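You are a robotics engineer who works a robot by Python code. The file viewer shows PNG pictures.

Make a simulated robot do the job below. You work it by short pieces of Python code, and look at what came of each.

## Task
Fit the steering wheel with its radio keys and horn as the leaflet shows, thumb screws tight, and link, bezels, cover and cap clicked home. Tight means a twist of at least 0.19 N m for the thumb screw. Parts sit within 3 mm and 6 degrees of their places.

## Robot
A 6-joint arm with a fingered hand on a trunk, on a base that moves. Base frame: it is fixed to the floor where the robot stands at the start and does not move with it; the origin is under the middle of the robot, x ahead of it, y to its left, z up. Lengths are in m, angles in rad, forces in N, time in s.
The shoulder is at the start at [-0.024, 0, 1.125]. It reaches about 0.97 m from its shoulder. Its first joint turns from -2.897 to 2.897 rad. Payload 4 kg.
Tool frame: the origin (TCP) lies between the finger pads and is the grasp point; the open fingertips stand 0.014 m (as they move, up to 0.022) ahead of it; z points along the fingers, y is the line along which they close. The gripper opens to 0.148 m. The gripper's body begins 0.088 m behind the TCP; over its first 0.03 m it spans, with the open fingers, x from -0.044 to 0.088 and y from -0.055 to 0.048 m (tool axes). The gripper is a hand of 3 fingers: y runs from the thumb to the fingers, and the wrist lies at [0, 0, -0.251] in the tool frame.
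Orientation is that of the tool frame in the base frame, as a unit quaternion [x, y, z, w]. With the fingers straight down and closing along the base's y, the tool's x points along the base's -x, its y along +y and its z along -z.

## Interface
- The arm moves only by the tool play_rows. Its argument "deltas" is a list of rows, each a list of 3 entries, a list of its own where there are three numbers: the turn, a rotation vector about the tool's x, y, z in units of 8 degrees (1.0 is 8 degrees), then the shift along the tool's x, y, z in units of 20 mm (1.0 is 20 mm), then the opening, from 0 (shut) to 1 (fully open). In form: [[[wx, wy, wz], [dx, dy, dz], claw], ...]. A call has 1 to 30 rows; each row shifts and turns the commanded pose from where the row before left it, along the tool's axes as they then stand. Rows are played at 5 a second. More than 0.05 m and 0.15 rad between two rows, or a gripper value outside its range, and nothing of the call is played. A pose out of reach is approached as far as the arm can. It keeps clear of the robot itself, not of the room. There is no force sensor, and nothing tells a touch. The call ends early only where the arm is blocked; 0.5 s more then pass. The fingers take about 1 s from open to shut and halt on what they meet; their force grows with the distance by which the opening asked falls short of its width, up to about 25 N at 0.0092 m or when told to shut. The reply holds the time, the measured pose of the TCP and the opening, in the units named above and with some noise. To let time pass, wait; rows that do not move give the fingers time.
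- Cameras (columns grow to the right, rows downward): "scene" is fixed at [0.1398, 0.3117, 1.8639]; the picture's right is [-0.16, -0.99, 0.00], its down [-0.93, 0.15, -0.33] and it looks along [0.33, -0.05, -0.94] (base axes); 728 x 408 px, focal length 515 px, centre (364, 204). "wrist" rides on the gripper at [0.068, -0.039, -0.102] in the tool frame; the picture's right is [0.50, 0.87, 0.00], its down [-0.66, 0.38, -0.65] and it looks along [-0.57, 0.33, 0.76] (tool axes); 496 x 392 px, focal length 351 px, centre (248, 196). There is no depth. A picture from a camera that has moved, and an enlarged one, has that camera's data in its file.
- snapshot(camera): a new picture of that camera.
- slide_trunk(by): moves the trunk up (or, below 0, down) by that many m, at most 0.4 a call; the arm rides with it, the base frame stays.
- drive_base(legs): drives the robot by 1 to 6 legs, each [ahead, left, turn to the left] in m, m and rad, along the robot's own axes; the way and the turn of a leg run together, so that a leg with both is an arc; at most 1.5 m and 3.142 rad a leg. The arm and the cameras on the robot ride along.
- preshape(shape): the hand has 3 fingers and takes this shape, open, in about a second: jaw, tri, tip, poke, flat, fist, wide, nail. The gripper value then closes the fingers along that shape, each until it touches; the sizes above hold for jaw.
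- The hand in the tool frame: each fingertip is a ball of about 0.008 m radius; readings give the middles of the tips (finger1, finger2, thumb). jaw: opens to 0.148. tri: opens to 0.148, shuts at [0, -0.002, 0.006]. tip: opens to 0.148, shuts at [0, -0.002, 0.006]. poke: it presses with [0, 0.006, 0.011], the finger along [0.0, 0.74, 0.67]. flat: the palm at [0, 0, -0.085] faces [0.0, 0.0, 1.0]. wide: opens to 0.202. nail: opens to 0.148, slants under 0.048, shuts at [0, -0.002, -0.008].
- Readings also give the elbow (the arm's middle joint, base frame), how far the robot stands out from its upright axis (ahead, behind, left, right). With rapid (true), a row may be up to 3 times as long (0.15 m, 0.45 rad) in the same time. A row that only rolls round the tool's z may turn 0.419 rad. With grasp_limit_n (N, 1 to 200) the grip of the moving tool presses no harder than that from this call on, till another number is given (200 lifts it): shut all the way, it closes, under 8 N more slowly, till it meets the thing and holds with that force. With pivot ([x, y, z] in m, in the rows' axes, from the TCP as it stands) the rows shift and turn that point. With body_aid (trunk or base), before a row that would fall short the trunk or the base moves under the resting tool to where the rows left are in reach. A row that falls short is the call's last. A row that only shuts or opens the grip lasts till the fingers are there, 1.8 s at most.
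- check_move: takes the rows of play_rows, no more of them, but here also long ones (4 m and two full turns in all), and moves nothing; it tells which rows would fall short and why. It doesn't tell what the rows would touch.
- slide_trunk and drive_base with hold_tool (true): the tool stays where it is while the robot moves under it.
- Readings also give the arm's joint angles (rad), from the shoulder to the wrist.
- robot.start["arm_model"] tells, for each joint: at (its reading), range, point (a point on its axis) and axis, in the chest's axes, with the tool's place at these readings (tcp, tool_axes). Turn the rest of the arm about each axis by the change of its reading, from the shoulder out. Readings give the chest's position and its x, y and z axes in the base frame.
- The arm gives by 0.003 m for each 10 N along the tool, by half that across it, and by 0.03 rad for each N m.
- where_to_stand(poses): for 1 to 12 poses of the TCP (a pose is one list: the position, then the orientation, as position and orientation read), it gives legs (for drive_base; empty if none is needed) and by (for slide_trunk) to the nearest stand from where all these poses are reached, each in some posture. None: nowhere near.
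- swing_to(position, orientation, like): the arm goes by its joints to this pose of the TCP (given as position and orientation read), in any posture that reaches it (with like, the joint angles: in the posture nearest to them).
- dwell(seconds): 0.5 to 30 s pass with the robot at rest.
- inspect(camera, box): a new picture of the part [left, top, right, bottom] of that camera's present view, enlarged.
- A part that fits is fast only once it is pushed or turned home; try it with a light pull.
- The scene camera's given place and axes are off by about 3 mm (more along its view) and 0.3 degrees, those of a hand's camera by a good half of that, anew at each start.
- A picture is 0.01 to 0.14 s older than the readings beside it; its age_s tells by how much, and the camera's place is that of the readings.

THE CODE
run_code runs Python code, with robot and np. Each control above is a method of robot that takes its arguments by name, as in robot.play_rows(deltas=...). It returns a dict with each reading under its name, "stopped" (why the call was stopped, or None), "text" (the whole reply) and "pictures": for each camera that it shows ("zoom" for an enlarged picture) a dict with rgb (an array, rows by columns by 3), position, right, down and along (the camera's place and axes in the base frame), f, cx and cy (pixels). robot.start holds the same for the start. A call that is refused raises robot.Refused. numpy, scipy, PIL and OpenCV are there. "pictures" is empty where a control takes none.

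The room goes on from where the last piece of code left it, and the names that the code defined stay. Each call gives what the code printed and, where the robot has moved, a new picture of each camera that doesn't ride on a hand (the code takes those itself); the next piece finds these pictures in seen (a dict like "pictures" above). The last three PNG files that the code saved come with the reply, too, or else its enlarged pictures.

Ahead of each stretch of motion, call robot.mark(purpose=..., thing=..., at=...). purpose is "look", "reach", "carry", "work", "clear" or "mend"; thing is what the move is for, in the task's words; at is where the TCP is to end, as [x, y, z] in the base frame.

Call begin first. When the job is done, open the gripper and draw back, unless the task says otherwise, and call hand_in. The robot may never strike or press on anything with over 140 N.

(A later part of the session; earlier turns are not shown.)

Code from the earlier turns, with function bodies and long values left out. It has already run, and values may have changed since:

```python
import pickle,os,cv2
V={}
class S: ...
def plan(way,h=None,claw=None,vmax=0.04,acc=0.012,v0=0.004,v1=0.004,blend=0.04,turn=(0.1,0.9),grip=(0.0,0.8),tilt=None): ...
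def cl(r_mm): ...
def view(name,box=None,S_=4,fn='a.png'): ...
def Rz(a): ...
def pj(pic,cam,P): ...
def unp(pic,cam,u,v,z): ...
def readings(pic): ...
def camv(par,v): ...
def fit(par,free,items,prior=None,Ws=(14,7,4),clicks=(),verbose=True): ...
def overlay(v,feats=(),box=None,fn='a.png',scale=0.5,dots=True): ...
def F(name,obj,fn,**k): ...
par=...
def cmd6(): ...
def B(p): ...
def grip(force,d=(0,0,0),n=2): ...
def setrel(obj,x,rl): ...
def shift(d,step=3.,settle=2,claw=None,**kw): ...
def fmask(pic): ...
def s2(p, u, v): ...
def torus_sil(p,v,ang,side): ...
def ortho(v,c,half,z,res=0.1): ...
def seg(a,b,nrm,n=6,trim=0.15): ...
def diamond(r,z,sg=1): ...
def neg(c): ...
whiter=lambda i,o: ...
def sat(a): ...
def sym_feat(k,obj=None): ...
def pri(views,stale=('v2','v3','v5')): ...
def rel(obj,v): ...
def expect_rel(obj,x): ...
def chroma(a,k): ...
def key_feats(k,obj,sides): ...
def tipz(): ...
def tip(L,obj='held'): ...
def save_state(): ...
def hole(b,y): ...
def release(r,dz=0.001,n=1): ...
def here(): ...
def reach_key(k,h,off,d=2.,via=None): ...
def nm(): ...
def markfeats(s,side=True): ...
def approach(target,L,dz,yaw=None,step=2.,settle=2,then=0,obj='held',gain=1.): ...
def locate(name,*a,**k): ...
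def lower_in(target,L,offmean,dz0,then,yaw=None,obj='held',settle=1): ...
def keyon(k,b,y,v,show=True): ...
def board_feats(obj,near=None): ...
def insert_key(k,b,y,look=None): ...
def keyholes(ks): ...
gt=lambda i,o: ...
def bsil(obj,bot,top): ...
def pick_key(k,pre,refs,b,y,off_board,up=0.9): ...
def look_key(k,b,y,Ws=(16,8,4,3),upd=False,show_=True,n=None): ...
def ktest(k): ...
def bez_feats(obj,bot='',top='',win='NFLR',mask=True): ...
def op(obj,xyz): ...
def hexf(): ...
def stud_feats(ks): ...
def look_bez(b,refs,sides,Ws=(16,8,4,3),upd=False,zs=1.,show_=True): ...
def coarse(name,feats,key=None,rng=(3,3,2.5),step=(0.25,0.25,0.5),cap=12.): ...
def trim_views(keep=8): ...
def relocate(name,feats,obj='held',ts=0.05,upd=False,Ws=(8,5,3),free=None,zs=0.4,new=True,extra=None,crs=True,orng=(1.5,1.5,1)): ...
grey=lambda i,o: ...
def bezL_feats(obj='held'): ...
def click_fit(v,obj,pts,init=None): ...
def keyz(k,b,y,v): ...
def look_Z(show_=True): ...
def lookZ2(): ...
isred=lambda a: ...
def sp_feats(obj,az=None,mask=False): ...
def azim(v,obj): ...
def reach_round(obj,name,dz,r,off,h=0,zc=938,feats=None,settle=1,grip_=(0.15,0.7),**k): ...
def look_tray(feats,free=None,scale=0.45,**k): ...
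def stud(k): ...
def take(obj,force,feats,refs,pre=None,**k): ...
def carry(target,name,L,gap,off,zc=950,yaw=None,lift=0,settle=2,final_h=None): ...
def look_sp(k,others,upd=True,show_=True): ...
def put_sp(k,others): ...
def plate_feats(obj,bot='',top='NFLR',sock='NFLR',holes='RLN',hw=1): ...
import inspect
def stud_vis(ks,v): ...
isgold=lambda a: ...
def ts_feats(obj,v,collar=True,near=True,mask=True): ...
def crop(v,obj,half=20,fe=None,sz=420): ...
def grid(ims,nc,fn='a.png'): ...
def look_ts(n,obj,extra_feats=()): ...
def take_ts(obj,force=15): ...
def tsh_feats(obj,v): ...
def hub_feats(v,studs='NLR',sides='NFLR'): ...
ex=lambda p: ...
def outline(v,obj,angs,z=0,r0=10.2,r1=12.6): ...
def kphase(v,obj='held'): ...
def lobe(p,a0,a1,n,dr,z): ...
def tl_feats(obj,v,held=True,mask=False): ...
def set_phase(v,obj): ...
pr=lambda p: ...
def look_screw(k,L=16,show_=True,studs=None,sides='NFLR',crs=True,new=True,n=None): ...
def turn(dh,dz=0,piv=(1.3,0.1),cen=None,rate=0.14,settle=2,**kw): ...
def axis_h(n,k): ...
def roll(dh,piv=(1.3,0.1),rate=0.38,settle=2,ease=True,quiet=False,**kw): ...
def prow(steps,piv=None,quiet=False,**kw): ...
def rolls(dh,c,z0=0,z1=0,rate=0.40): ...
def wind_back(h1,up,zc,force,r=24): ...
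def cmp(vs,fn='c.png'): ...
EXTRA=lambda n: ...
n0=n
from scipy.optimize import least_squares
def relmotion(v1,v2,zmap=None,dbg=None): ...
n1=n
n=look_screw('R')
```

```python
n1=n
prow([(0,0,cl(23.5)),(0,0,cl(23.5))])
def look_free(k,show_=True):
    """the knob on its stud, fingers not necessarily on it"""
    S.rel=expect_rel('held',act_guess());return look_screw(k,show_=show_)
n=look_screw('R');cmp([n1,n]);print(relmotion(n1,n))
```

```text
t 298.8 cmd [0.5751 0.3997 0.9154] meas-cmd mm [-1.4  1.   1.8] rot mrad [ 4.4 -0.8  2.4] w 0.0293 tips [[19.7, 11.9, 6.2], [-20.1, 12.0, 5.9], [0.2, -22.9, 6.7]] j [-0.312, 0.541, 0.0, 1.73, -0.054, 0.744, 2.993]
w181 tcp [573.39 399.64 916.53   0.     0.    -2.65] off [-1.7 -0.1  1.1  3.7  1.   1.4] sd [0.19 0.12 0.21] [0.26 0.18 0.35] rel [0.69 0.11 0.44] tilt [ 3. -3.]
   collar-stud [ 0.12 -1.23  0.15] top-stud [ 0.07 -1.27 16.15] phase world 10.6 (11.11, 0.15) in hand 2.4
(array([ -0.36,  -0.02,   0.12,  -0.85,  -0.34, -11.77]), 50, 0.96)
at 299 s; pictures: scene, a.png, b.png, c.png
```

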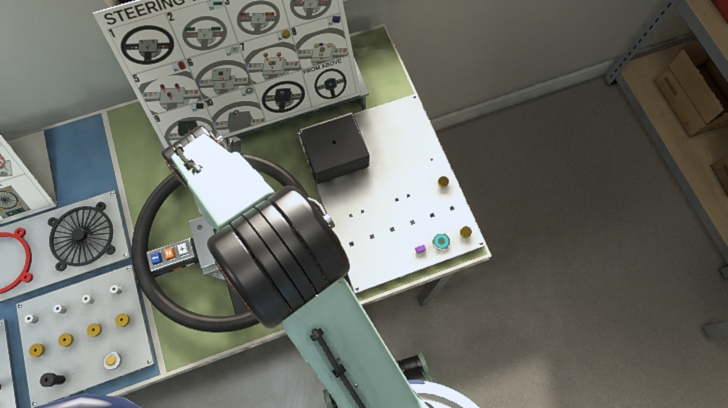

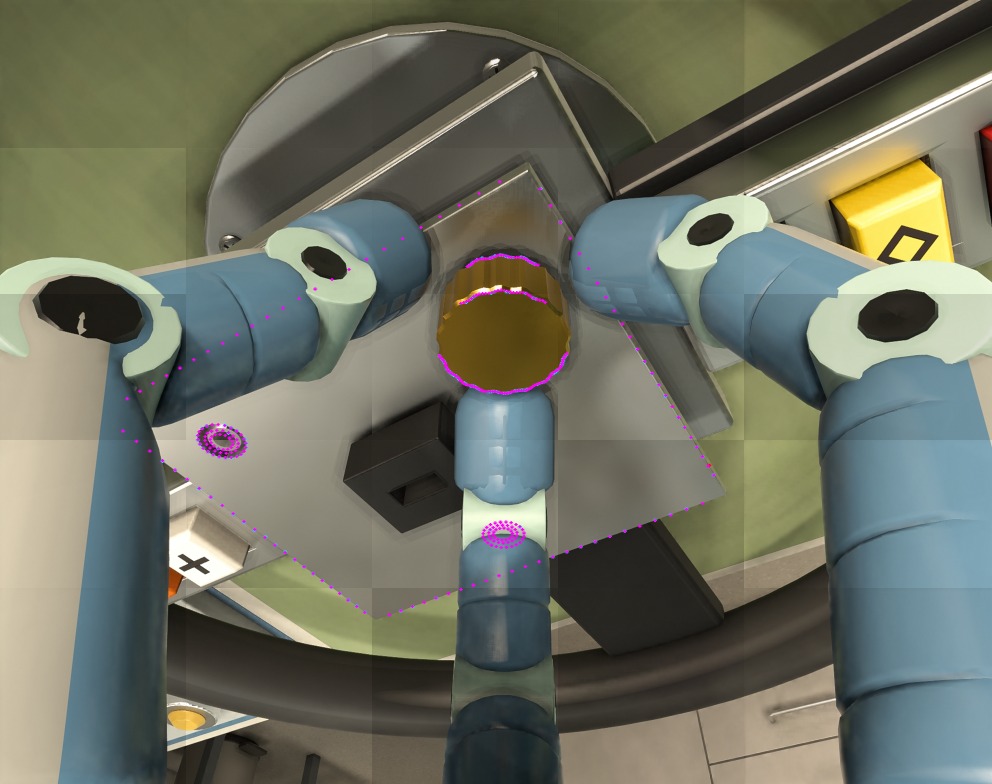

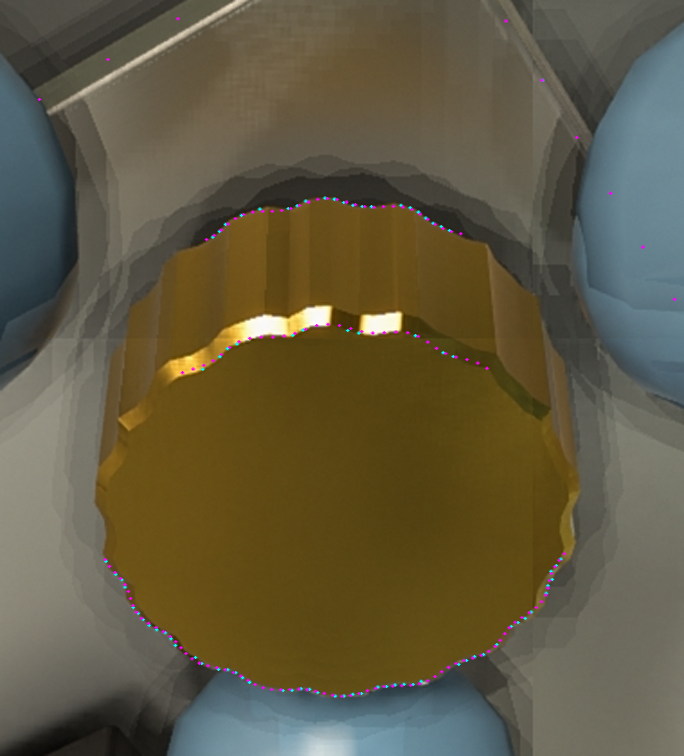

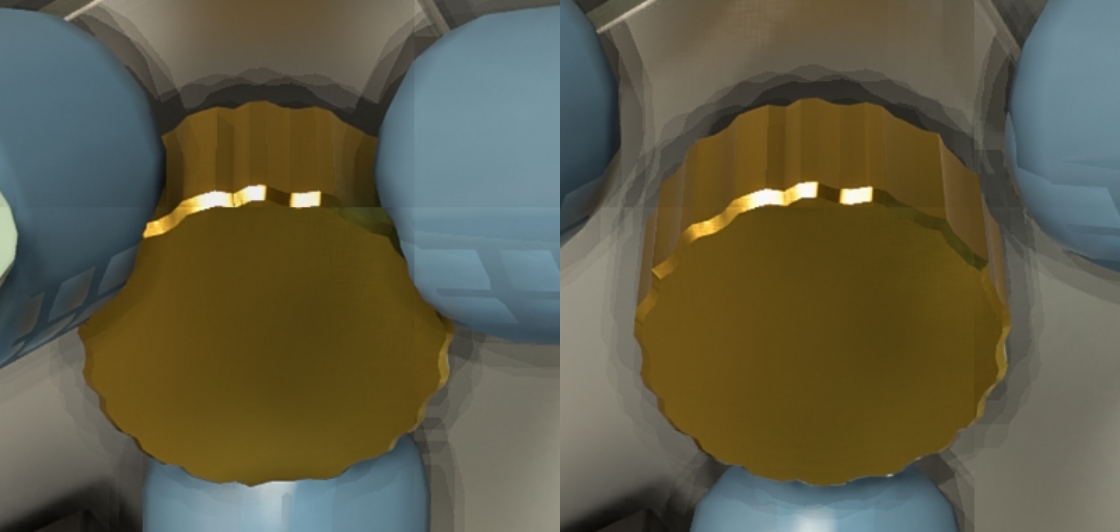

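```python
src=inspect.getsource(plan).replace('0.135/dh','RL[0]/dh');RL=[0.135];exec(src)
par['KR']=np.r_[stud('R')+[0,0,16.3],0,0,0]
def fetch_ts(obj,h=1.57,off=(1.1,0.9,-0.3),r=26,dz=0.8):
    RL[0]=0.28
    try: reach_round(obj,'thumb screw',dz,r,list(off),h=h,zc=950,turn=(0.08,0.88),kw={'rapid':True},settle=2)
    finally: RL[0]=0.135
    n=nm();view(n,fn=None);V[n]['c6']=cmd6();V[n]['rd']=readings(V[n]);V[n]['tipz']=tipz();trim_views()
    a,b=V[n]['rd'];par[n]=(a+b)/2;coarse(n,ts_feats(obj,n,collar=False));set_phase(n,obj)
    fe=tl_feats(obj,n,False)
    relocate(n,fe,obj=None,upd=True,new=False,crs=False,Ws=(7,5,3),free={obj:[5]});overlay(n,fe,None,'a.png',scale=0.5);return n
n=fetch_ts('TB')
```

```text
t 303.6 cmd [ 0.5133 -0.0223  0.8511] meas-cmd mm [-0.7  1.3  0.8] rot mrad [ 6.2  1.4 -1. ] w 0.0343 tips [[22.8, 13.2, 6.7], [-22.0, 12.9, 6.1], [-0.5, -25.3, 6.6]] j [0.541, 0.654, 0.0, 1.777, 0.126, 0.602, -2.213]
w182/tfar 45/70 0.5; w182/tbot 20/30 0.5; w182/tnear 18/30 0.9
w182 tcp [ 512.8   -20.59  852.29    4.85    1.76 1568.41] sd [0.2  0.12 0.29] off [-0.5  1.7  1.2  4.9  1.8 -1.6] rd-vis [-0.1 -0.3  0.1]
  TB [514.44 -21.39 850.02   0.     0.    18.34] sd [0.037]
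at 304 s; pictures: scene, a.png
```

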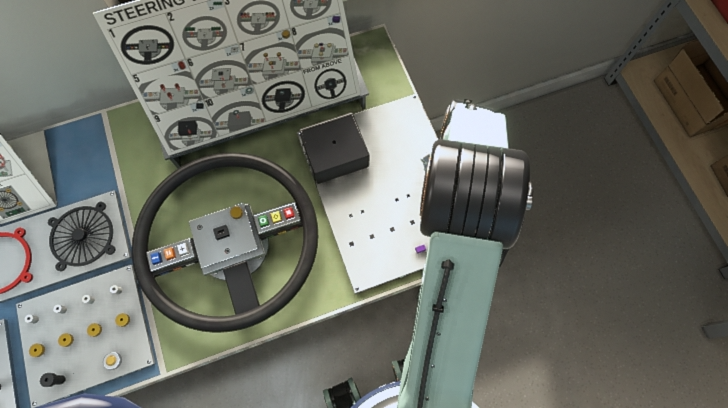

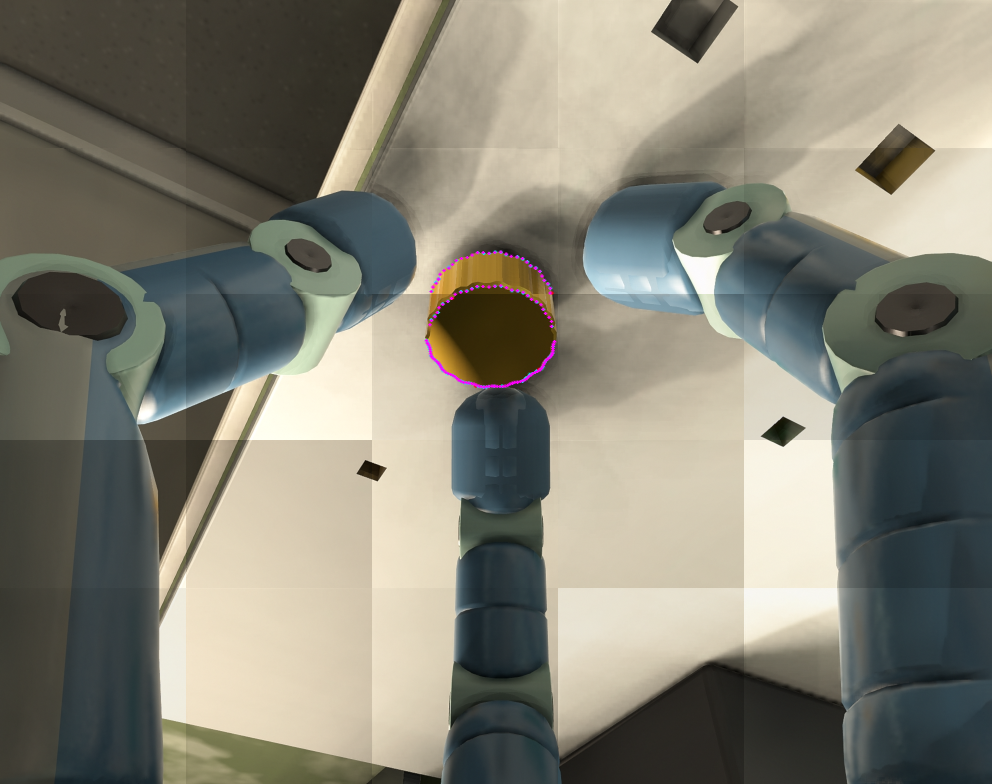

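```python
def take_ts(obj,force=15,want=(0.6,0.6,-0.6)):
    pre=S.lastview;d=par[obj][:3]-Rz(S.h)@np.array(want)-par[pre][:3];mv=np.linalg.norm(d)>1.0
    grip(force,d=d*0.85 if mv else (0,0,0))
    x=par[pre].copy()
    if mv: x[:3]+=d
    par['held']=par[obj].copy();S.rel=expect_rel('held',x);S.zrel=(S.rel[0][2],tipz())
    n=nm();view(n,fn=None);V[n]['c6']=cmd6();V[n]['rd']=readings(V[n]);par[n]=x
    coarse(n,tsh_feats('held',n),'held',rng=(2,2,0.5));set_phase(n,'held');fe=tl_feats('held',n)
    fit(par,{'held':None},[(n,f) for f in fe],lambda p:[p['held'][3:5]/0.01,[(p['held'][2]-par[obj][2])/0.7]],Ws=(7,5,3))
    S.rel=rel('held',n);S.zrel=(S.rel[0][2],tipz());print('rel',S.rel[0].round(2));return n,fe
n,fe=take_ts('TB')
ok=np.linalg.norm(S.rel[0])<3.2 and 0.017<S.last['width']<0.025
overlay(n,fe,(820,400,1200,820),'c.png',scale=1.2)
if ok:
    carry(stud('L'),'thumb screw',16,8,[-1.6,2.2,0.5],zc=952,lift=8,final_h=3.4)
    print(S.last['text'].split('joints allow')[1][:50])
    FREE='NL';n=look_screw('L')
```

```text
t 305.1 cmd [ 0.5152 -0.0235  0.8497] meas-cmd mm [-1.2  2.2  1.3] rot mrad [ 6.2  1.4 -1. ] w 0.0178 tips [[13.9, 8.1, 5.9], [-15.5, 9.2, 6.2], [0.5, -16.2, 6.3]] j [0.541, 0.661, 0.0, 1.772, 0.126, 0.602, -2.213]
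w183/tfar 45/70 0.3; w183/tbot 25/30 0.3; w183/tnear 19/30 1.2
rel [ 0.84 -0.68 -0.01]
t 310.8 cmd [0.5754 0.4738 0.9243] meas-cmd mm [-1.7  0.8  1.4] rot mrad [ 0.1 -2.8 -0. ] w 0.018 tips [[14.4, 8.1, 5.6], [-15.5, 9.2, 6.2], [0.5, -16.2, 6.3]] j [-0.447, 0.585, 0.0, 1.62, -0.08, 0.815, -2.906]
 a turn about the tool's z of: [5.934, 0.0]
trunk 
w184 tcp [573.64 473.79 926.49  -0.    -0.    -2.88] off [   -1.7    -0.      2.2    -0.8    -2.5 -6282.9] sd [0.13 0.25 0.3 ] [0.21 0.31 0.43] rel [ 0.51 -0.74  0.24] tilt [-6. -7.]
   collar-stud [ 0.21 -2.21  9.91] top-stud [ 0.1  -2.12 25.91] phase world 8.3 (7.16, 0.17) in hand 13.4
at 311 s; pictures: scene, c.png, a.png, b.png
```

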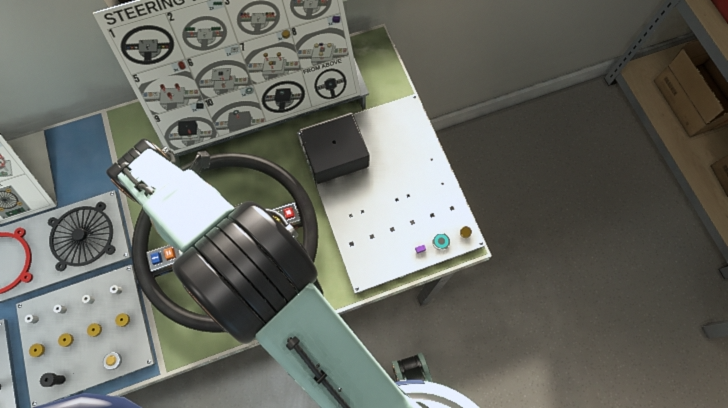

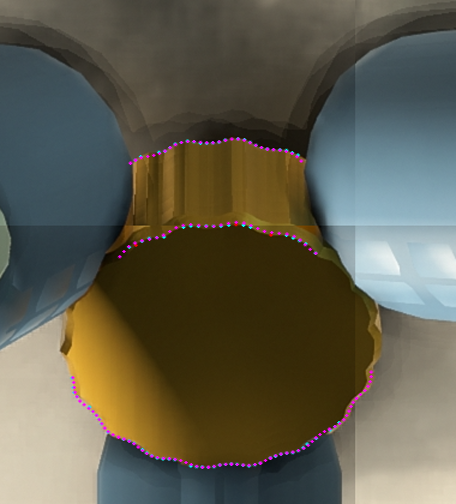

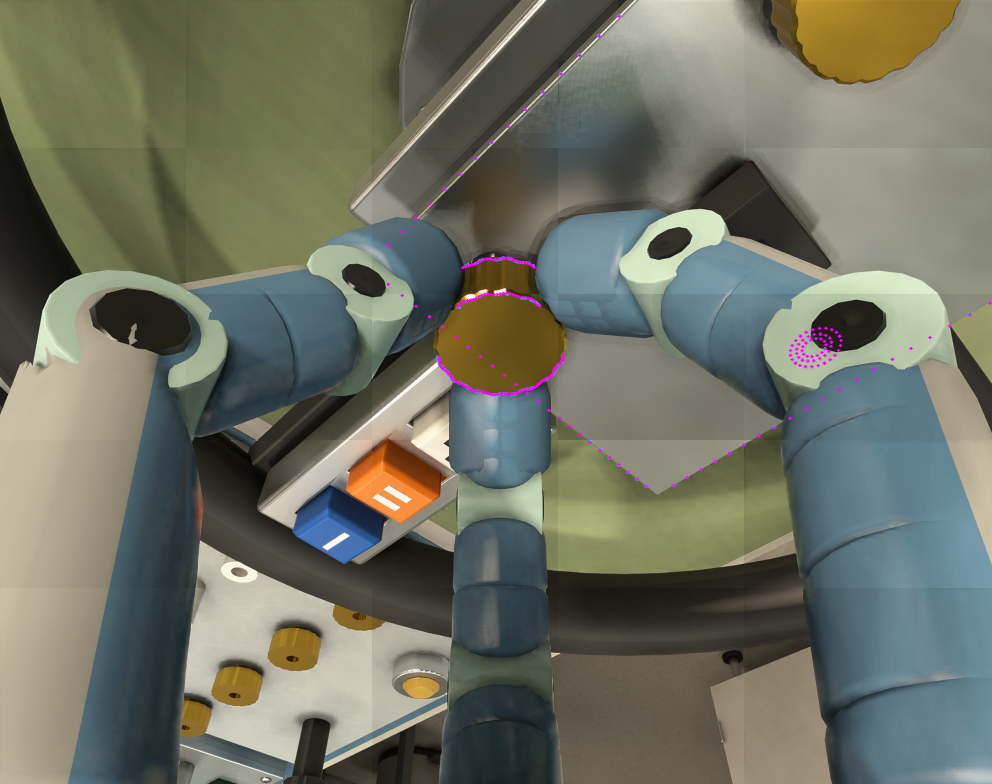

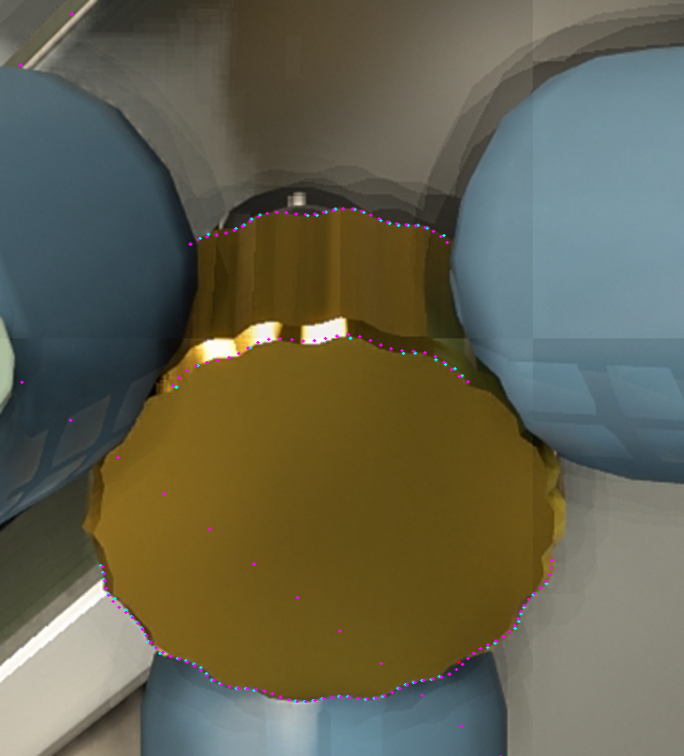

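```python
par['KR'][5]=V['w181']['held'][5]
def vis_feats_KR(v,obj='KR'):
    az=azim(v,obj)
    return [F('kfar',obj,lambda p:lobe(p,az+np.pi-1.5,az+np.pi+1.5,70,0,-p['tl'][2]),thr=1.2,test=lambda i,o:isgold(i)&~isgold(o),mask=True),
      F('kbot',obj,lambda p:lobe(p,az-1.3,az+1.3,40,0,-p['tl'][3]),thr=1.0,test=lambda i,o:isgold(i),mask=True)]
vs=['w180','w181','w184']
items=[(v,f) for v in vs for f in hub_feats(v,'NL' if v!='w184' else 'N')]+[('w181',f) for f in tl_feats('KR','w181',False)]+[('w184',f) for f in vis_feats_KR('w184')]
def pr(p):
    o=[(p['plateW'][[0,1,2,5]]-[542.8,438.4,901.3,-0.002])/[1,1,0.15,0.02],[(p['KR'][2]-917.1)/0.3]]
    for v in vs:
        for x in V[v]['rd']:
            d=p[v]-x;d[5]=(d[5]+np.pi)%(2*np.pi)-np.pi;o.append(d/[1.5,1.5,1.5,.003,.003,.003])
    return o
fr={v:None for v in vs};fr.update({'plateW':[0,1,2,5],'KR':[2,5]})
sd_=fit(par,fr,items,pr,Ws=(12,8,5,3))
print(par['plateW'],sd_['plateW'],par['KR'],par['w184'],sd_['w184'],V['w184']['rd'])
fe=hub_feats('w184','NL')+vis_feats_KR('w184')+bez_feats('ZL','','NFLR','')[1:]
overlay('w184',fe,(700,0,1984,700),'a.png',scale=1.1)
overlay('w184',fe,(450,600,1650,1200),'b.png',scale=1.2)
overlay('w181',hub_feats('w181','NL'),(350,250,1500,1300),'c.png',scale=1.1)
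```

```text
w180/pholes 13/48 0.4; w180/psil 42/96 0.3; w180/studL 17/32 0.2; w181/pholes 16/48 0.3; w181/psil 46/96 0.3; w181/studN 1/32 0.0; w181/studL 21/32 0.2; w184/pholes 1/24 0.6; w184/psil 19/96 0.2; w181/tfar 50/70 0.5; w181/tbot 20/30 0.5; w181/tnear 12/30 0.4; w184/kfar 23/70 0.6; w184/kbot 7/40 0.5
[542.6423 439.2826 901.2062   0.       0.      -0.0036] [0.1255, 0.1215, 0.1168, 0.0019] [572.7689 400.4941 916.9918   0.       0.       2.2951] [573.3589 475.2988 926.5454  -0.001   -0.0028  -2.8831] [0.1716, 0.0753, 0.2787, 0.0019, 0.0019, 0.0017] (array([573.7163, 474.6387, 925.7   ,   0.0001,  -0.0028,  -2.8832]), array([572.5835, 474.1063, 925.9848,  -0.0011,  -0.0028,  -2.8822]))
at 311 s; pictures: a.png, b.png, c.png
```

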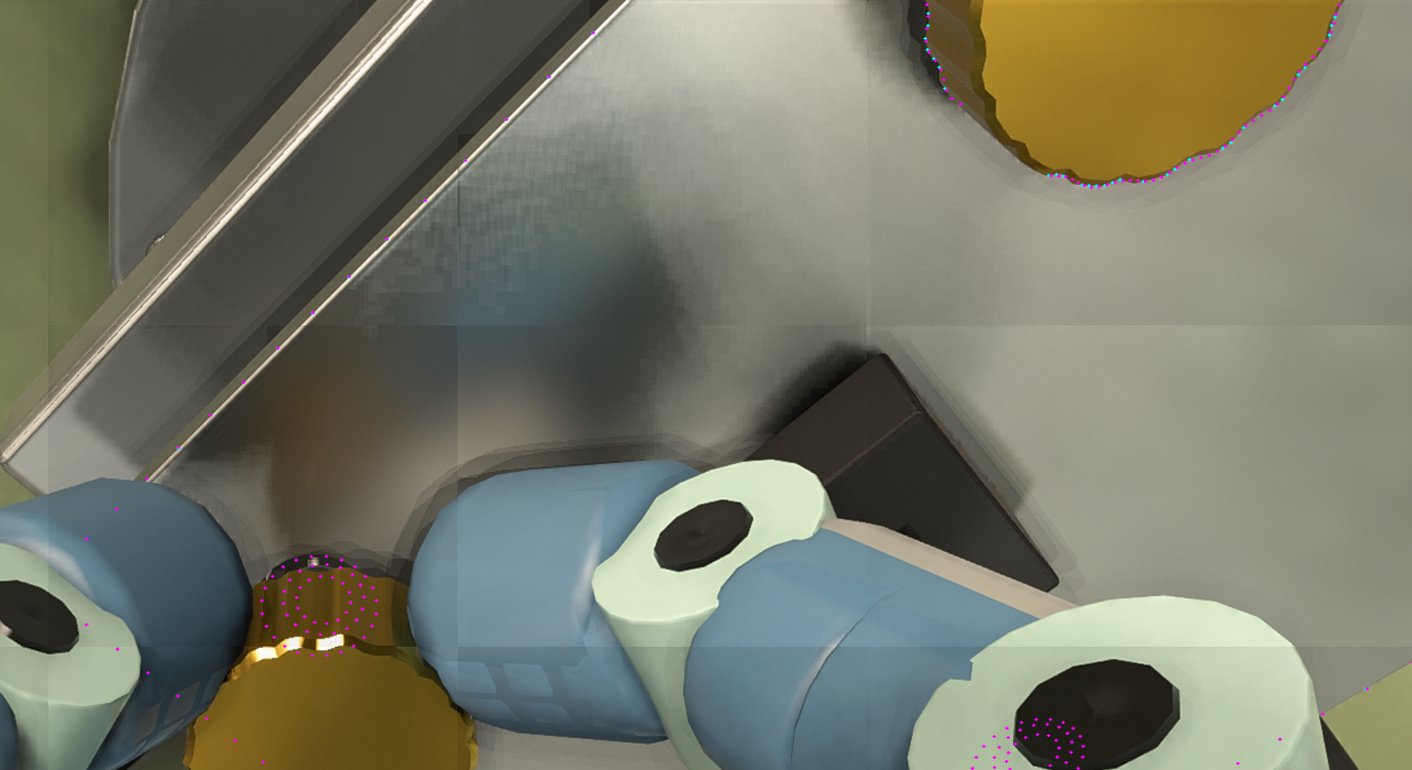

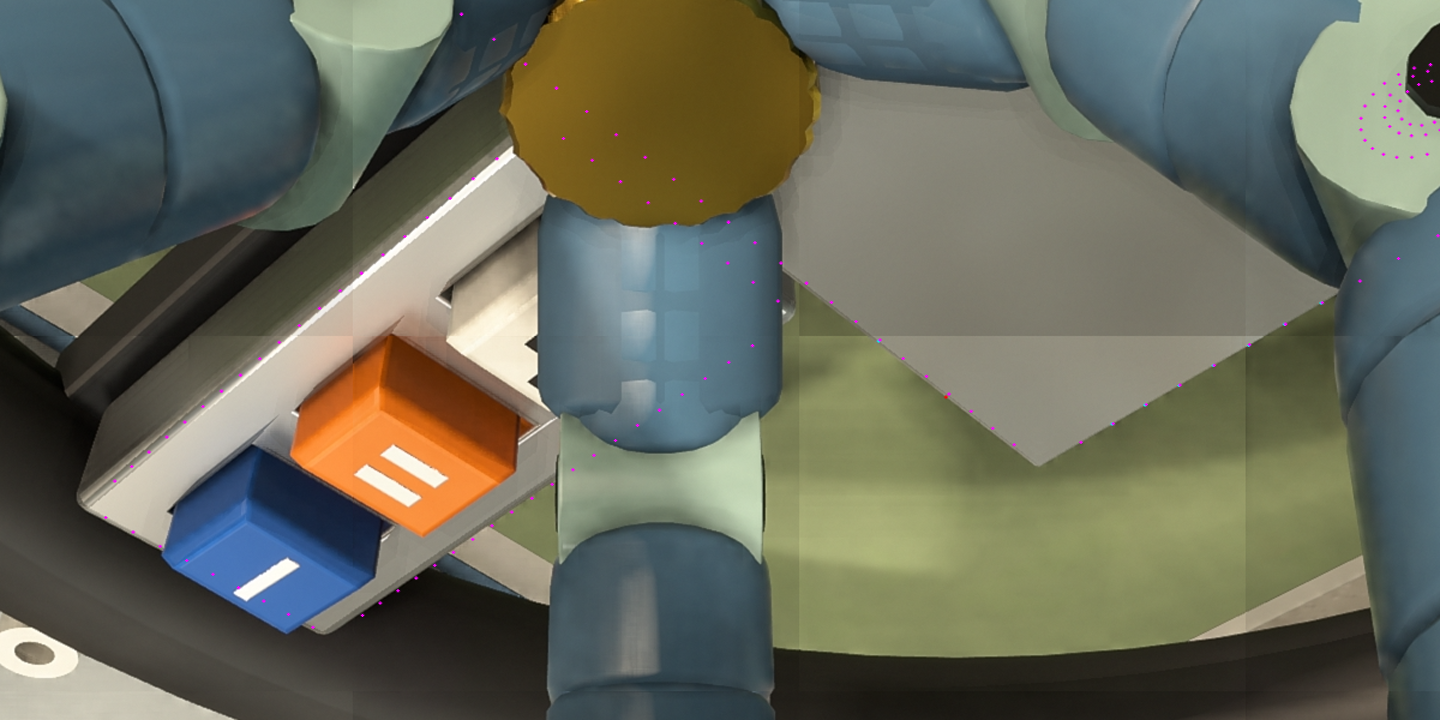

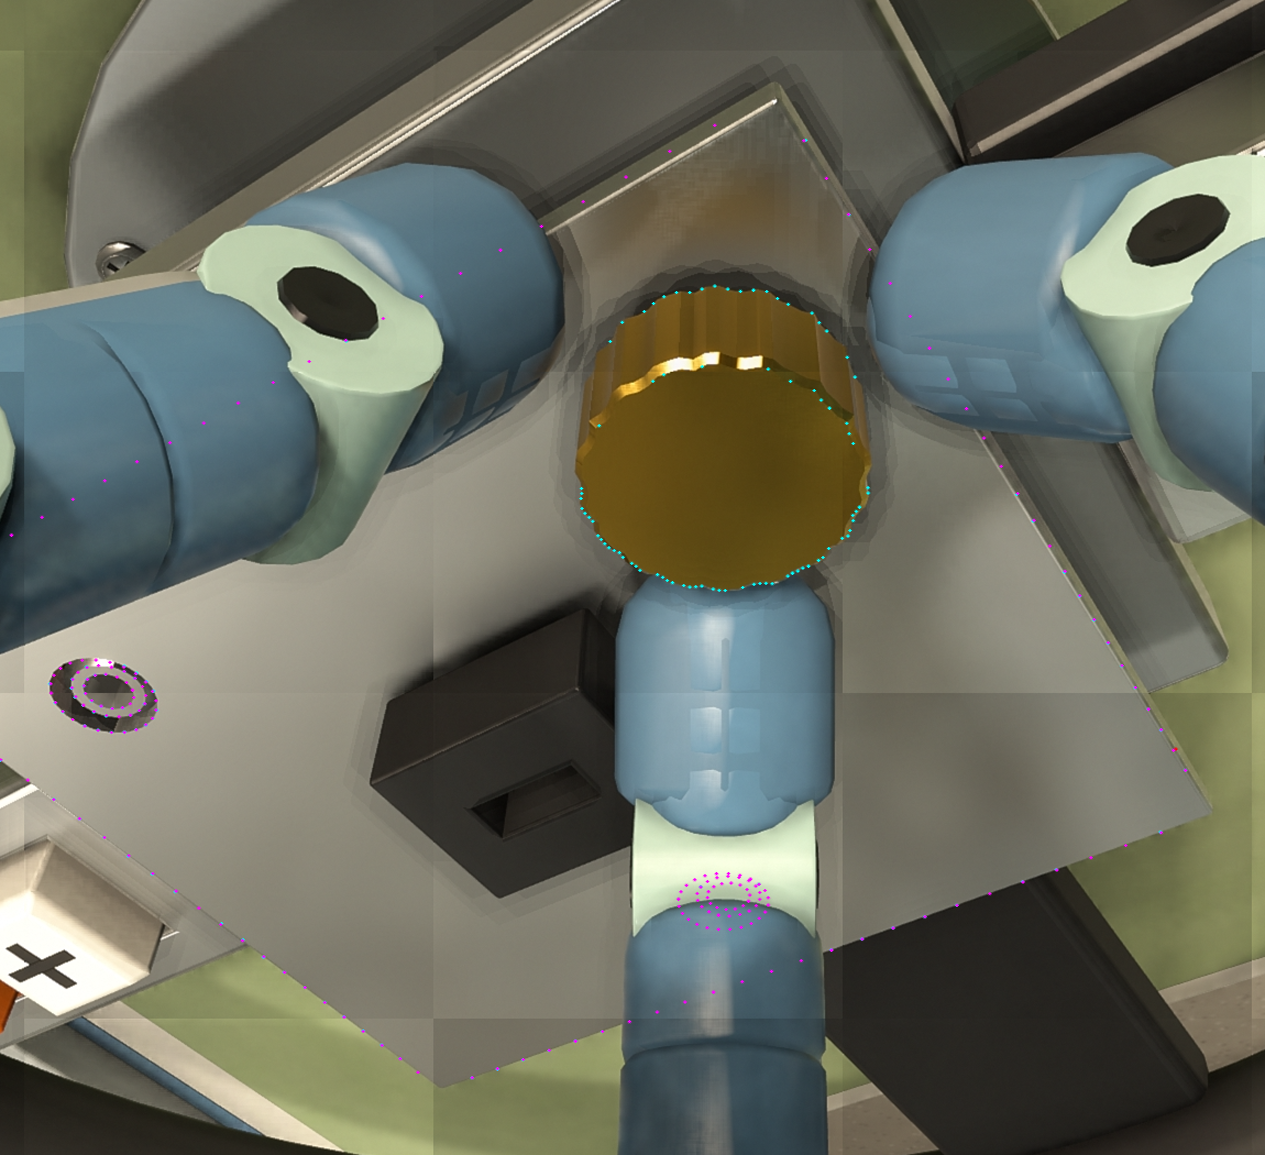

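```python
EXTRA=lambda n:vis_feats_KR(n)
setrel('held',par['w184'],S.rel);S.lastview='w184'
BIAS=lambda:Rz(S.h)@np.array([0.25,-0.43,0])
approach(stud('L')+BIAS(),16,5.8,gain=1.0,step=2.0)
n=look_screw('L',sides='NL')
print('true error',(tip(16)-stud('L')-BIAS()).round(2))
overlay(n,hub_feats(n,'NL')+vis_feats_KR(n),(700,0,1984,700),'c.png',scale=1.1)
```

```text
shift [-0.29  1.06 -5.8 ] 0
t 311.9 cmd [0.5751 0.4749 0.9185] meas-cmd mm [-0.3  1.5  2.2] rot mrad [ 0.  0. -0.] w 0.0178 tips [[14.4, 8.1, 5.6], [-15.6, 9.4, 5.4], [0.5, -16.2, 6.3]] j [-0.447, 0.597, 0.0, 1.62, -0.08, 0.805, -2.906]
w185 tcp [573.5  476.21 919.98   0.    -0.    -2.88] off [   -1.6     1.3     1.4     0.4    -0.8 -6283.5] sd [0.24 0.08 0.31] [0.29 0.17 0.43] rel [ 0.38 -0.65  0.32] tilt [-1. -3.]
   collar-stud [0.16 0.24 3.47] top-stud [ 0.11  0.25 19.47] phase world 8.0 (7.11, 0.18) in hand 13.3
true error [ 0.51 -0.11  3.47]
at 312 s; pictures: scene, a.png, b.png, c.png
```

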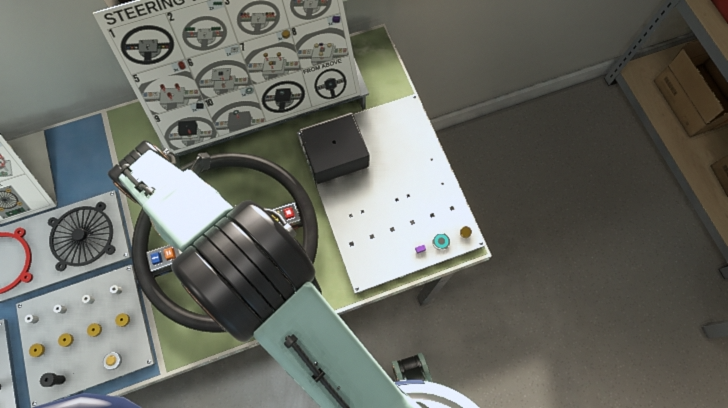

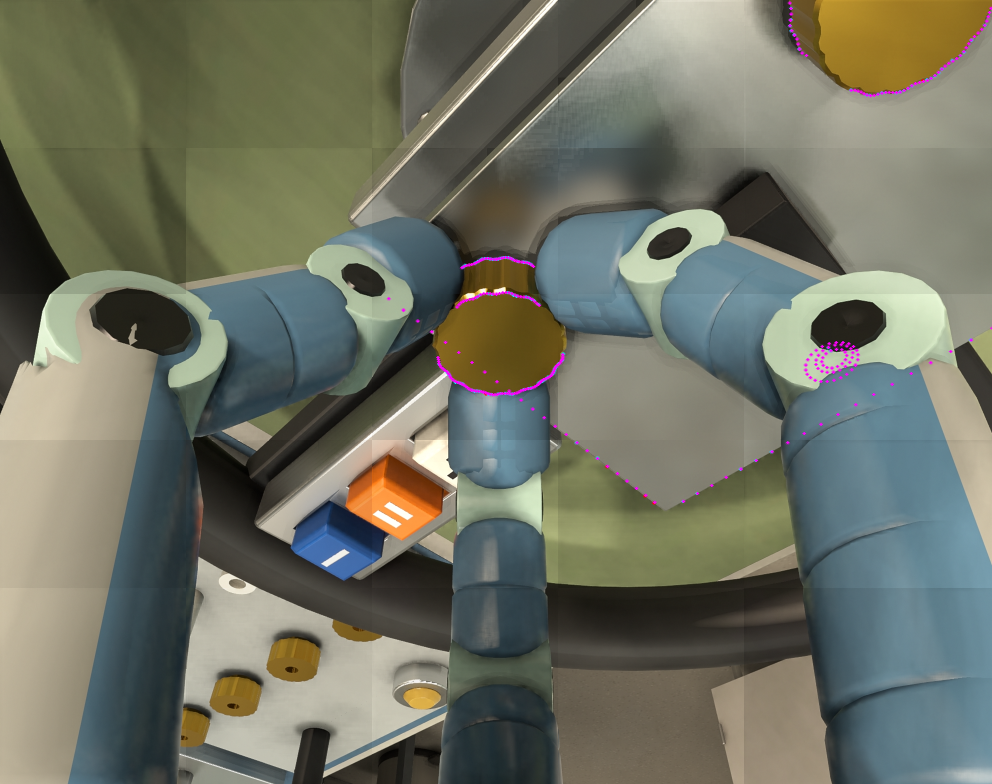

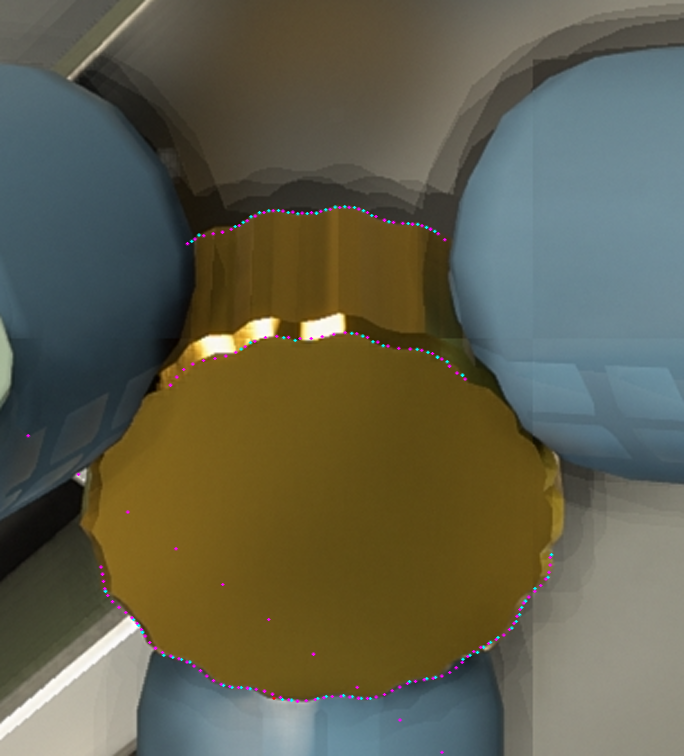

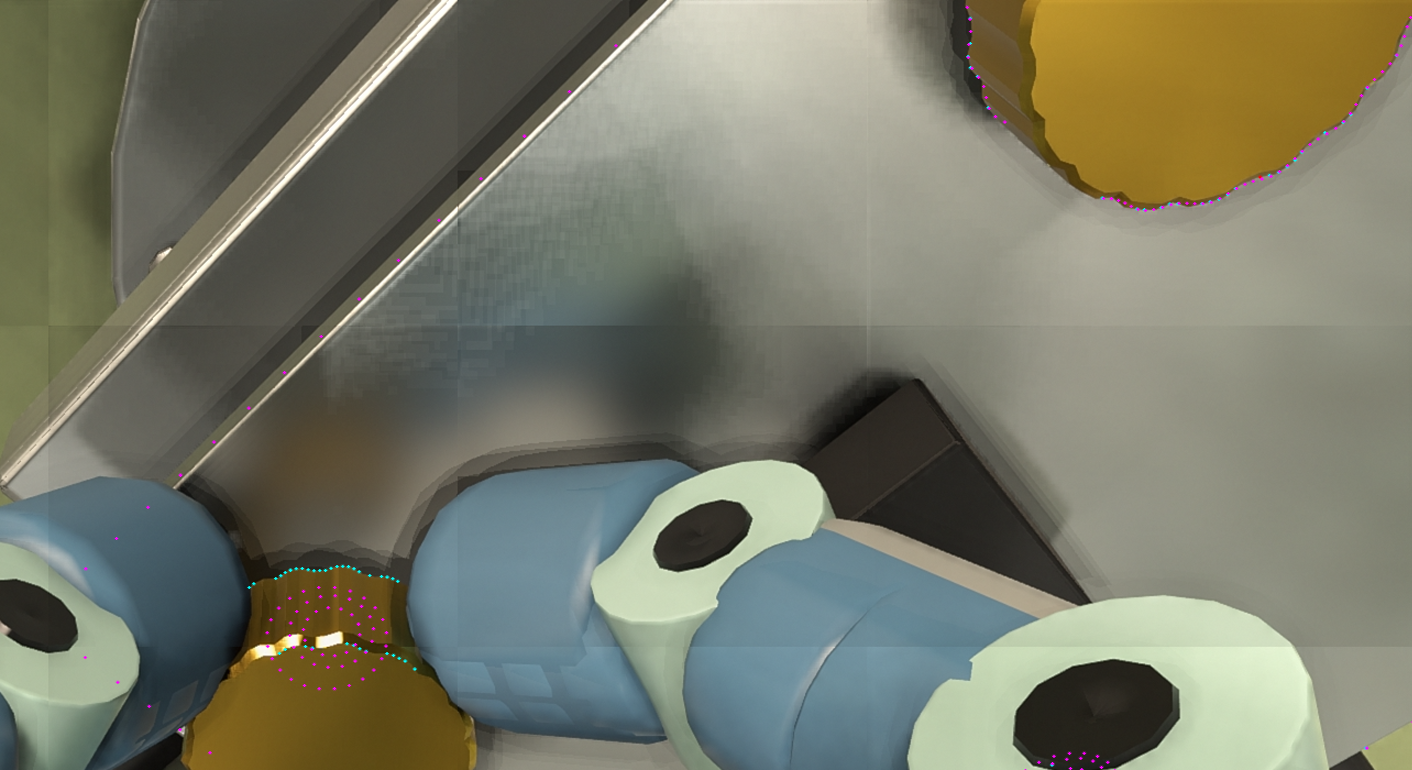

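```python
PIV=(0.2,-0.4)
robot.mark(purpose='work',thing='thumb screw',at=B(stud('L')+[0,0,18.5]))
shift([-0.3,0.1,-2.0],step=1.0,settle=1,quiet=True)
n=look_screw('L',sides='NL',show_=False);print(axis_h(n,'L'));n0=n
if 2.0<(tip(16)-stud('L'))[2]<3.6:
    prow([(-0.1,-0.05,0.)]+[(-0.14,-0.06,0.)]*5+rolls(-5.08,0.,-0.1,0)+[(0,0,0.)])
    print(S.last['text'].split('joints allow')[1][:50])
    n=look_screw('L',show_=False);print(axis_h(n,'L'));n1=n
    shift([0,0,4.2],step=2.1)
    n=look_screw('L');print(axis_h(n,'L'));cmp([n0,n1,n])
```

```text
w186 tcp [572.96 476.26 919.65   0.    -0.    -2.88] off [   -1.8     1.3     3.1     1.6    -4.3 -6282.5] sd [0.25 0.08 0.35] [0.3  0.17 0.45] rel [ 0.06 -0.55  0.48] tilt [ 2. -6.]
   collar-stud [-0.    0.32  3.31] top-stud [-0.1   0.28 19.31] phase world 8.2 (7.39, 0.18) in hand 13.3
19.67
t 317.5 cmd [0.5749 0.4751 0.9161] meas-cmd mm [-1.6  2.1  3.1] rot mrad [ 3.4 -2.1  3.7] w 0.019 tips [[15.7, 6.9, 4.9], [-15.1, 7.7, 5.3], [0.9, -17.5, 5.0]] j [-0.447, 0.599, 0.0, 1.62, -0.077, 0.803, 2.969]
 a turn about the tool's z of: [0.0, -5.934]
trunk
w187 tcp [574.5  476.67 919.4    0.    -0.    -2.48] off [-0.4  1.5  3.3  3.2 -0.7  4.6] sd [0.16 0.11 0.29] [0.25 0.18 0.43] rel [-0.01 -0.56  0.47] tilt [3. 4.]
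   collar-stud [1.25 0.67 3.05] top-stud [ 1.31  0.62 19.05] phase world 13.0 (12.35, 0.17) in hand 14.8
17.75
t 318.3 cmd [0.5749 0.4751 0.9203] meas-cmd mm [-0.7  0.5 -1.3] rot mrad [-0.  -0.   6.2] w 0.0187 tips [[14.5, 6.6, 5.6], [-15.3, 8.6, 5.5], [0.9, -17.5, 5.0]] j [-0.449, 0.597, 0.0, 1.621, -0.079, 0.805, 2.972]
w188 tcp [572.72 476.57 919.27   0.     0.    -2.48] off [-2.2  1.4 -1.   1.1  0.5  3.9] sd [0.18 0.09 0.23] [0.25 0.17 0.38] rel [-0.12 -0.12  0.14] tilt [-2. -5.]
   collar-stud [-0.03  0.22  2.6 ] top-stud [-0.12  0.25 18.6 ] phase world 13.4 (12.12, 0.18) in hand 15.3
18.87
at 318 s; pictures: scene, a.png, b.png, c.png
```

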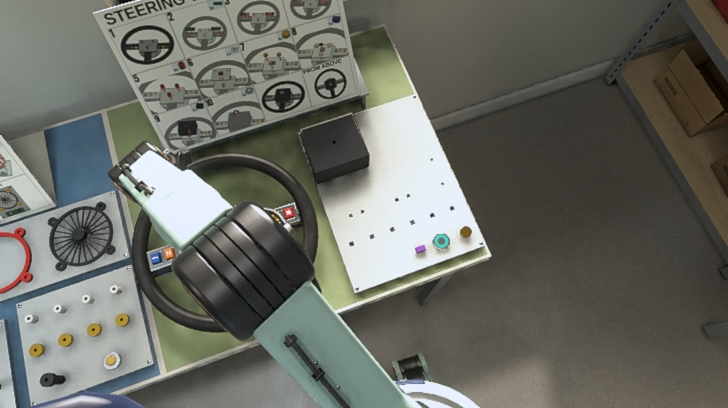

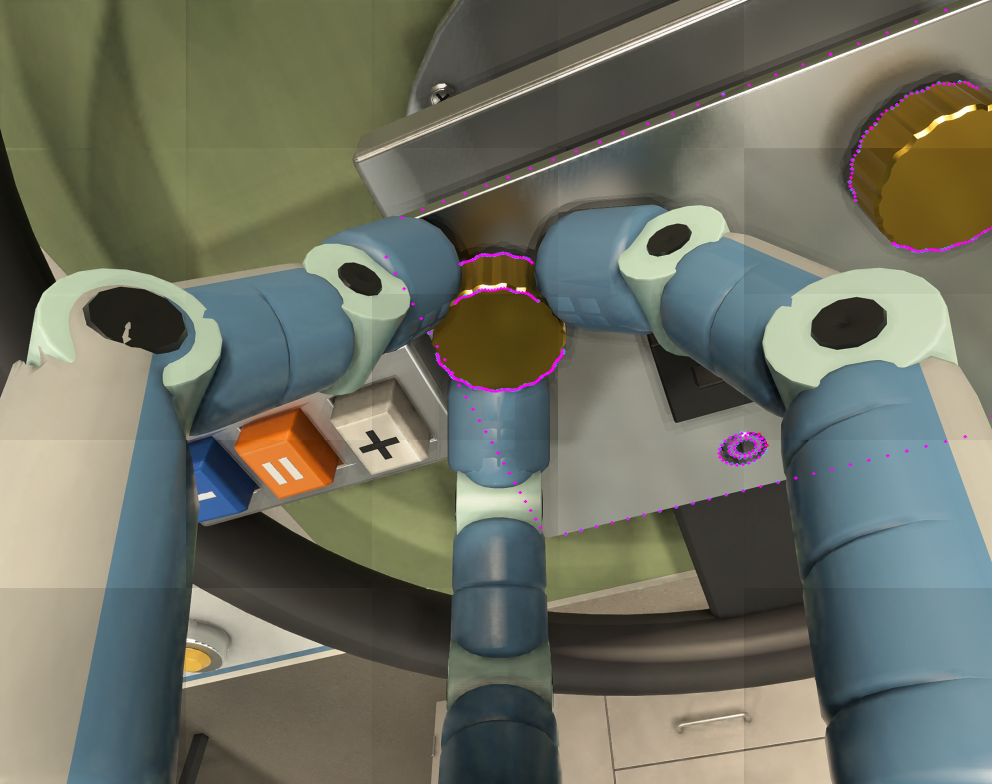

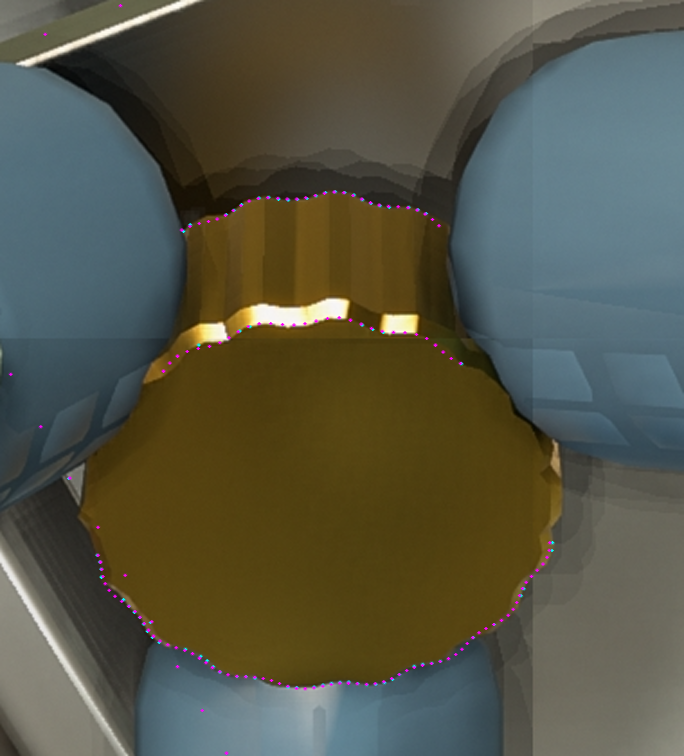

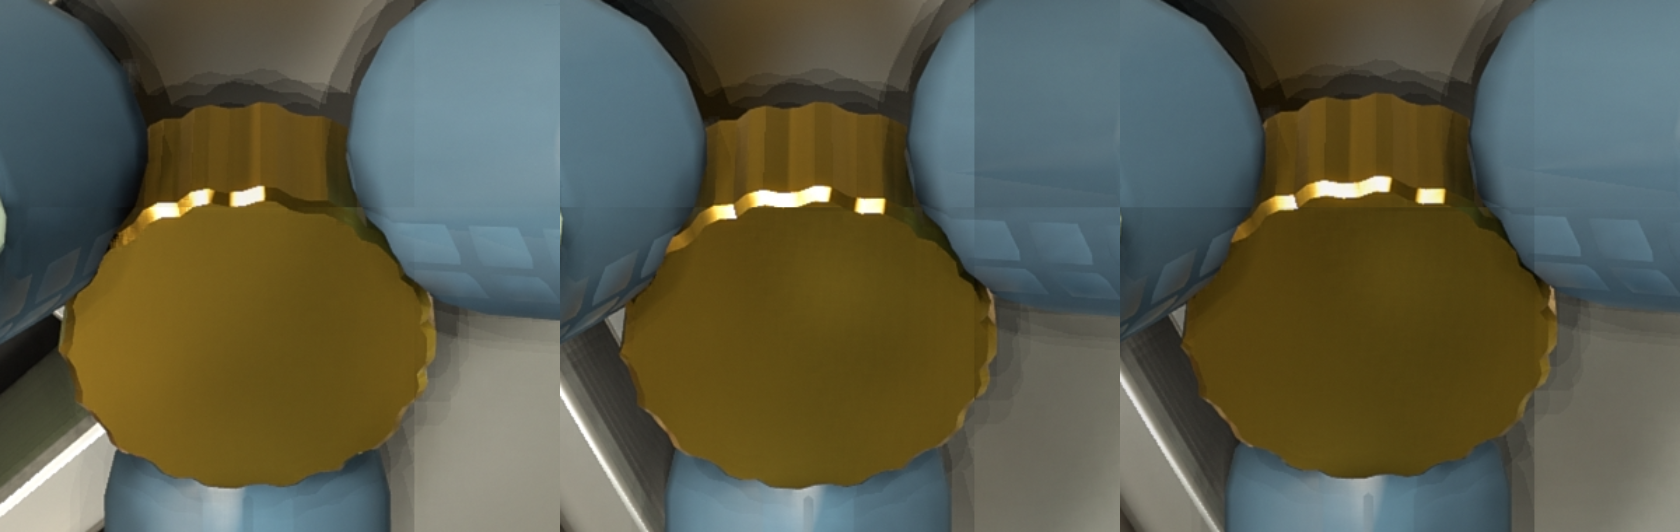

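```python
def inhand(n): return float(np.degrees(V[n]['held'][5]-par[n][5])%20)
def stroke(k,h0,h1,zc,force=18,r=23,zup=923,rate=0.4):
    wind_back(h0,zup-S.p[2]*1000,zc,force,r=r);S.zrel=(0.2,tipz())
    a=look_screw(k,show_=False)
    prow(rolls(h1-S.h,0.,-0.3,-0.3,rate=rate)+[(0,0,0.)])
    b=look_screw(k,show_=False);d=(inhand(b)-inhand(a)+10)%20-10
    print('== heights',axis_h(a,k),axis_h(b,k),'slip deg',round(d,1));return a,b,d
out=[]
for zc in(918.3,917.6,916.9):
    a,b,d=stroke('L',3.38,-2.46,zc);out+=[a,b]
    if abs(d)>4.5 or S.last['stopped']: break
grid([cv2.resize(V[v]['rgb'][440:820,820:1220],None,fx=1.2,fy=1.2) for v in out[0::2]+out[1::2]],len(out)//2);n=b
overlay(n,tl_feats('held',n),None,'b.png',scale=0.5)
```

```text
t 324.1 cmd [0.5748 0.475  0.9183] meas-cmd mm [-1.9  0.7  1.1] rot mrad [-1.4  1.4  5.6] w 0.0214 tips [[14.0, 7.4, 5.2], [-14.9, 9.2, 4.5], [0.8, -17.1, 5.2]] j [-0.449, 0.599, 0.0, 1.618, -0.079, 0.806, -2.89]
w189 tcp [573.21 476.66 919.83   0.     0.    -2.9 ] off [   -1.6     1.7     1.5     0.4     0.  -6279.4] sd [0.1  0.07 0.22] [0.19 0.18 0.37] rel [-0.13  0.02  0.2 ] tilt [-2. -3.]
   collar-stud [0.54 0.14 3.21] top-stud [ 0.49  0.17 19.21] phase world 12.8 (12.23, 0.17) in hand 18.9
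t 327.8 cmd [0.5749 0.4751 0.9177] meas-cmd mm [-1.5  2.2  0.3] rot mrad [ 0.7 -2.7 -5.6] w 0.0212 tips [[14.0, 7.4, 5.2], [-14.9, 9.2, 4.5], [0.8, -17.1, 5.2]] j [-0.45, 0.599, 0.0, 1.62, -0.082, 0.803, 2.964]
w190 tcp [574.34 476.9  919.22   0.    -0.    -2.46] off [-0.6  1.8  1.5  0.5 -0.7 -4.1] sd [0.16 0.11 0.3 ] [0.24 0.17 0.41] rel [-0.01 -0.05  0.17] tilt [-1. -6.]
   collar-stud [1.55 0.42 2.57] top-stud [ 1.46  0.44 18.57] phase world 18.6 (18.2, 0.14) in hand 19.8
== heights 18.92 16.95 slip deg 0.9
t 333.1 cmd [0.5748 0.475  0.9176] meas-cmd mm [-2.8  1.9  2.1] rot mrad [-0.1  5.7  1.1] w 0.0216 tips [[14.9, 9.5, 4.8], [-13.9, 8.5, 6.1], [-0.4, -17.7, 4.7]] j [-0.45, 0.6, 0.0, 1.614, -0.079, 0.813, -2.885]
w191 tcp [572.46 477.69 919.95  -0.     0.    -2.9 ] off [   -2.3     2.7     2.3    -1.6     4.8 -6282.7] sd [0.11 0.09 0.24] [0.2  0.19 0.39] rel [-0.71  1.45 -0.28] tilt [-12.  -1.]
   collar-stud [ 0.65 -0.25  2.84] top-stud [ 0.63 -0.05 18.84] phase world 17.8 (17.3, 0.16) in hand 4.1
t 336.7 cmd [0.5749 0.4751 0.917 ] meas-cmd mm [-1.6  1.3  1.8] rot mrad [ 1.   1.7 -5.6] w 0.0223 tips [[14.8, 7.6, 4.8], [-15.2, 7.9, 4.8], [-0.2, -17.5, 5.0]] j [-0.447, 0.6, 0.0, 1.618, -0.075, 0.805, 2.957]
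w192 tcp [573.94 477.21 918.32   0.     0.    -2.46] off [-0.9  2.1  1.3  2.2  2.9 -3.9] sd [0.16 0.12 0.29] [0.25 0.18 0.43] rel [-0.31  0.66  0.04] tilt [-2. -5.]
   collar-stud [1.83 0.35 1.53] top-stud [ 1.74  0.39 17.53] phase world 3.5 (4.49, 0.14) in hand 4.6
== heights 18.18 15.53 slip deg 0.5
t 342.0 cmd [0.5748 0.475  0.9169] meas-cmd mm [-2.2  1.9  1.6] rot mrad [2.8 0.1 1.1] w 0.0196 tips [[14.2, 8.2, 4.2], [-15.4, 8.3, 6.0], [0.6, -16.7, 6.6]] j [-0.447, 0.599, 0.0, 1.621, -0.079, 0.803, -2.887]
w193 tcp [572.97 476.21 918.94   0.    -0.    -2.9 ] off [   -1.8     1.2     2.      1.6    -0.7 -6282.7] sd [0.11 0.07 0.23] [0.2  0.16 0.38] rel [-0.53 -0.17 -0.13] tilt [-4. -8.]
   collar-stud [ 0.72 -0.06  1.99] top-stud [ 0.59 -0.   17.99] phase world 4.1 (2.11, 0.12) in hand 10.4
t 345.9 cmd [0.5749 0.4751 0.9163] meas-cmd mm [-1.4  2.3  1.3] rot mrad [1.  1.7 0.8] w 0.0203 tips [[14.6, 8.5, 4.6], [-15.6, 9.6, 4.3], [0.2, -16.0, 5.5]] j [-0.45, 0.604, 0.0, 1.616, -0.08, 0.806, 2.957]
w194 tcp [573.3  477.11 917.68  -0.     0.    -2.46] off [-1.6  2.   1.4 -0.1  1.3  0.8] sd [0.2  0.1  0.24] [0.27 0.16 0.39] rel [ 0.25  0.18 -0.11] tilt [ -3. -10.]
   collar-stud [0.51 0.27 0.75] top-stud [ 0.36  0.32 16.75] phase world 9.9 (10.49, 0.13) in hand 10.8
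== heights 17.45 16.45 slip deg 0.4
at 346 s; pictures: scene, a.png, b.png
```

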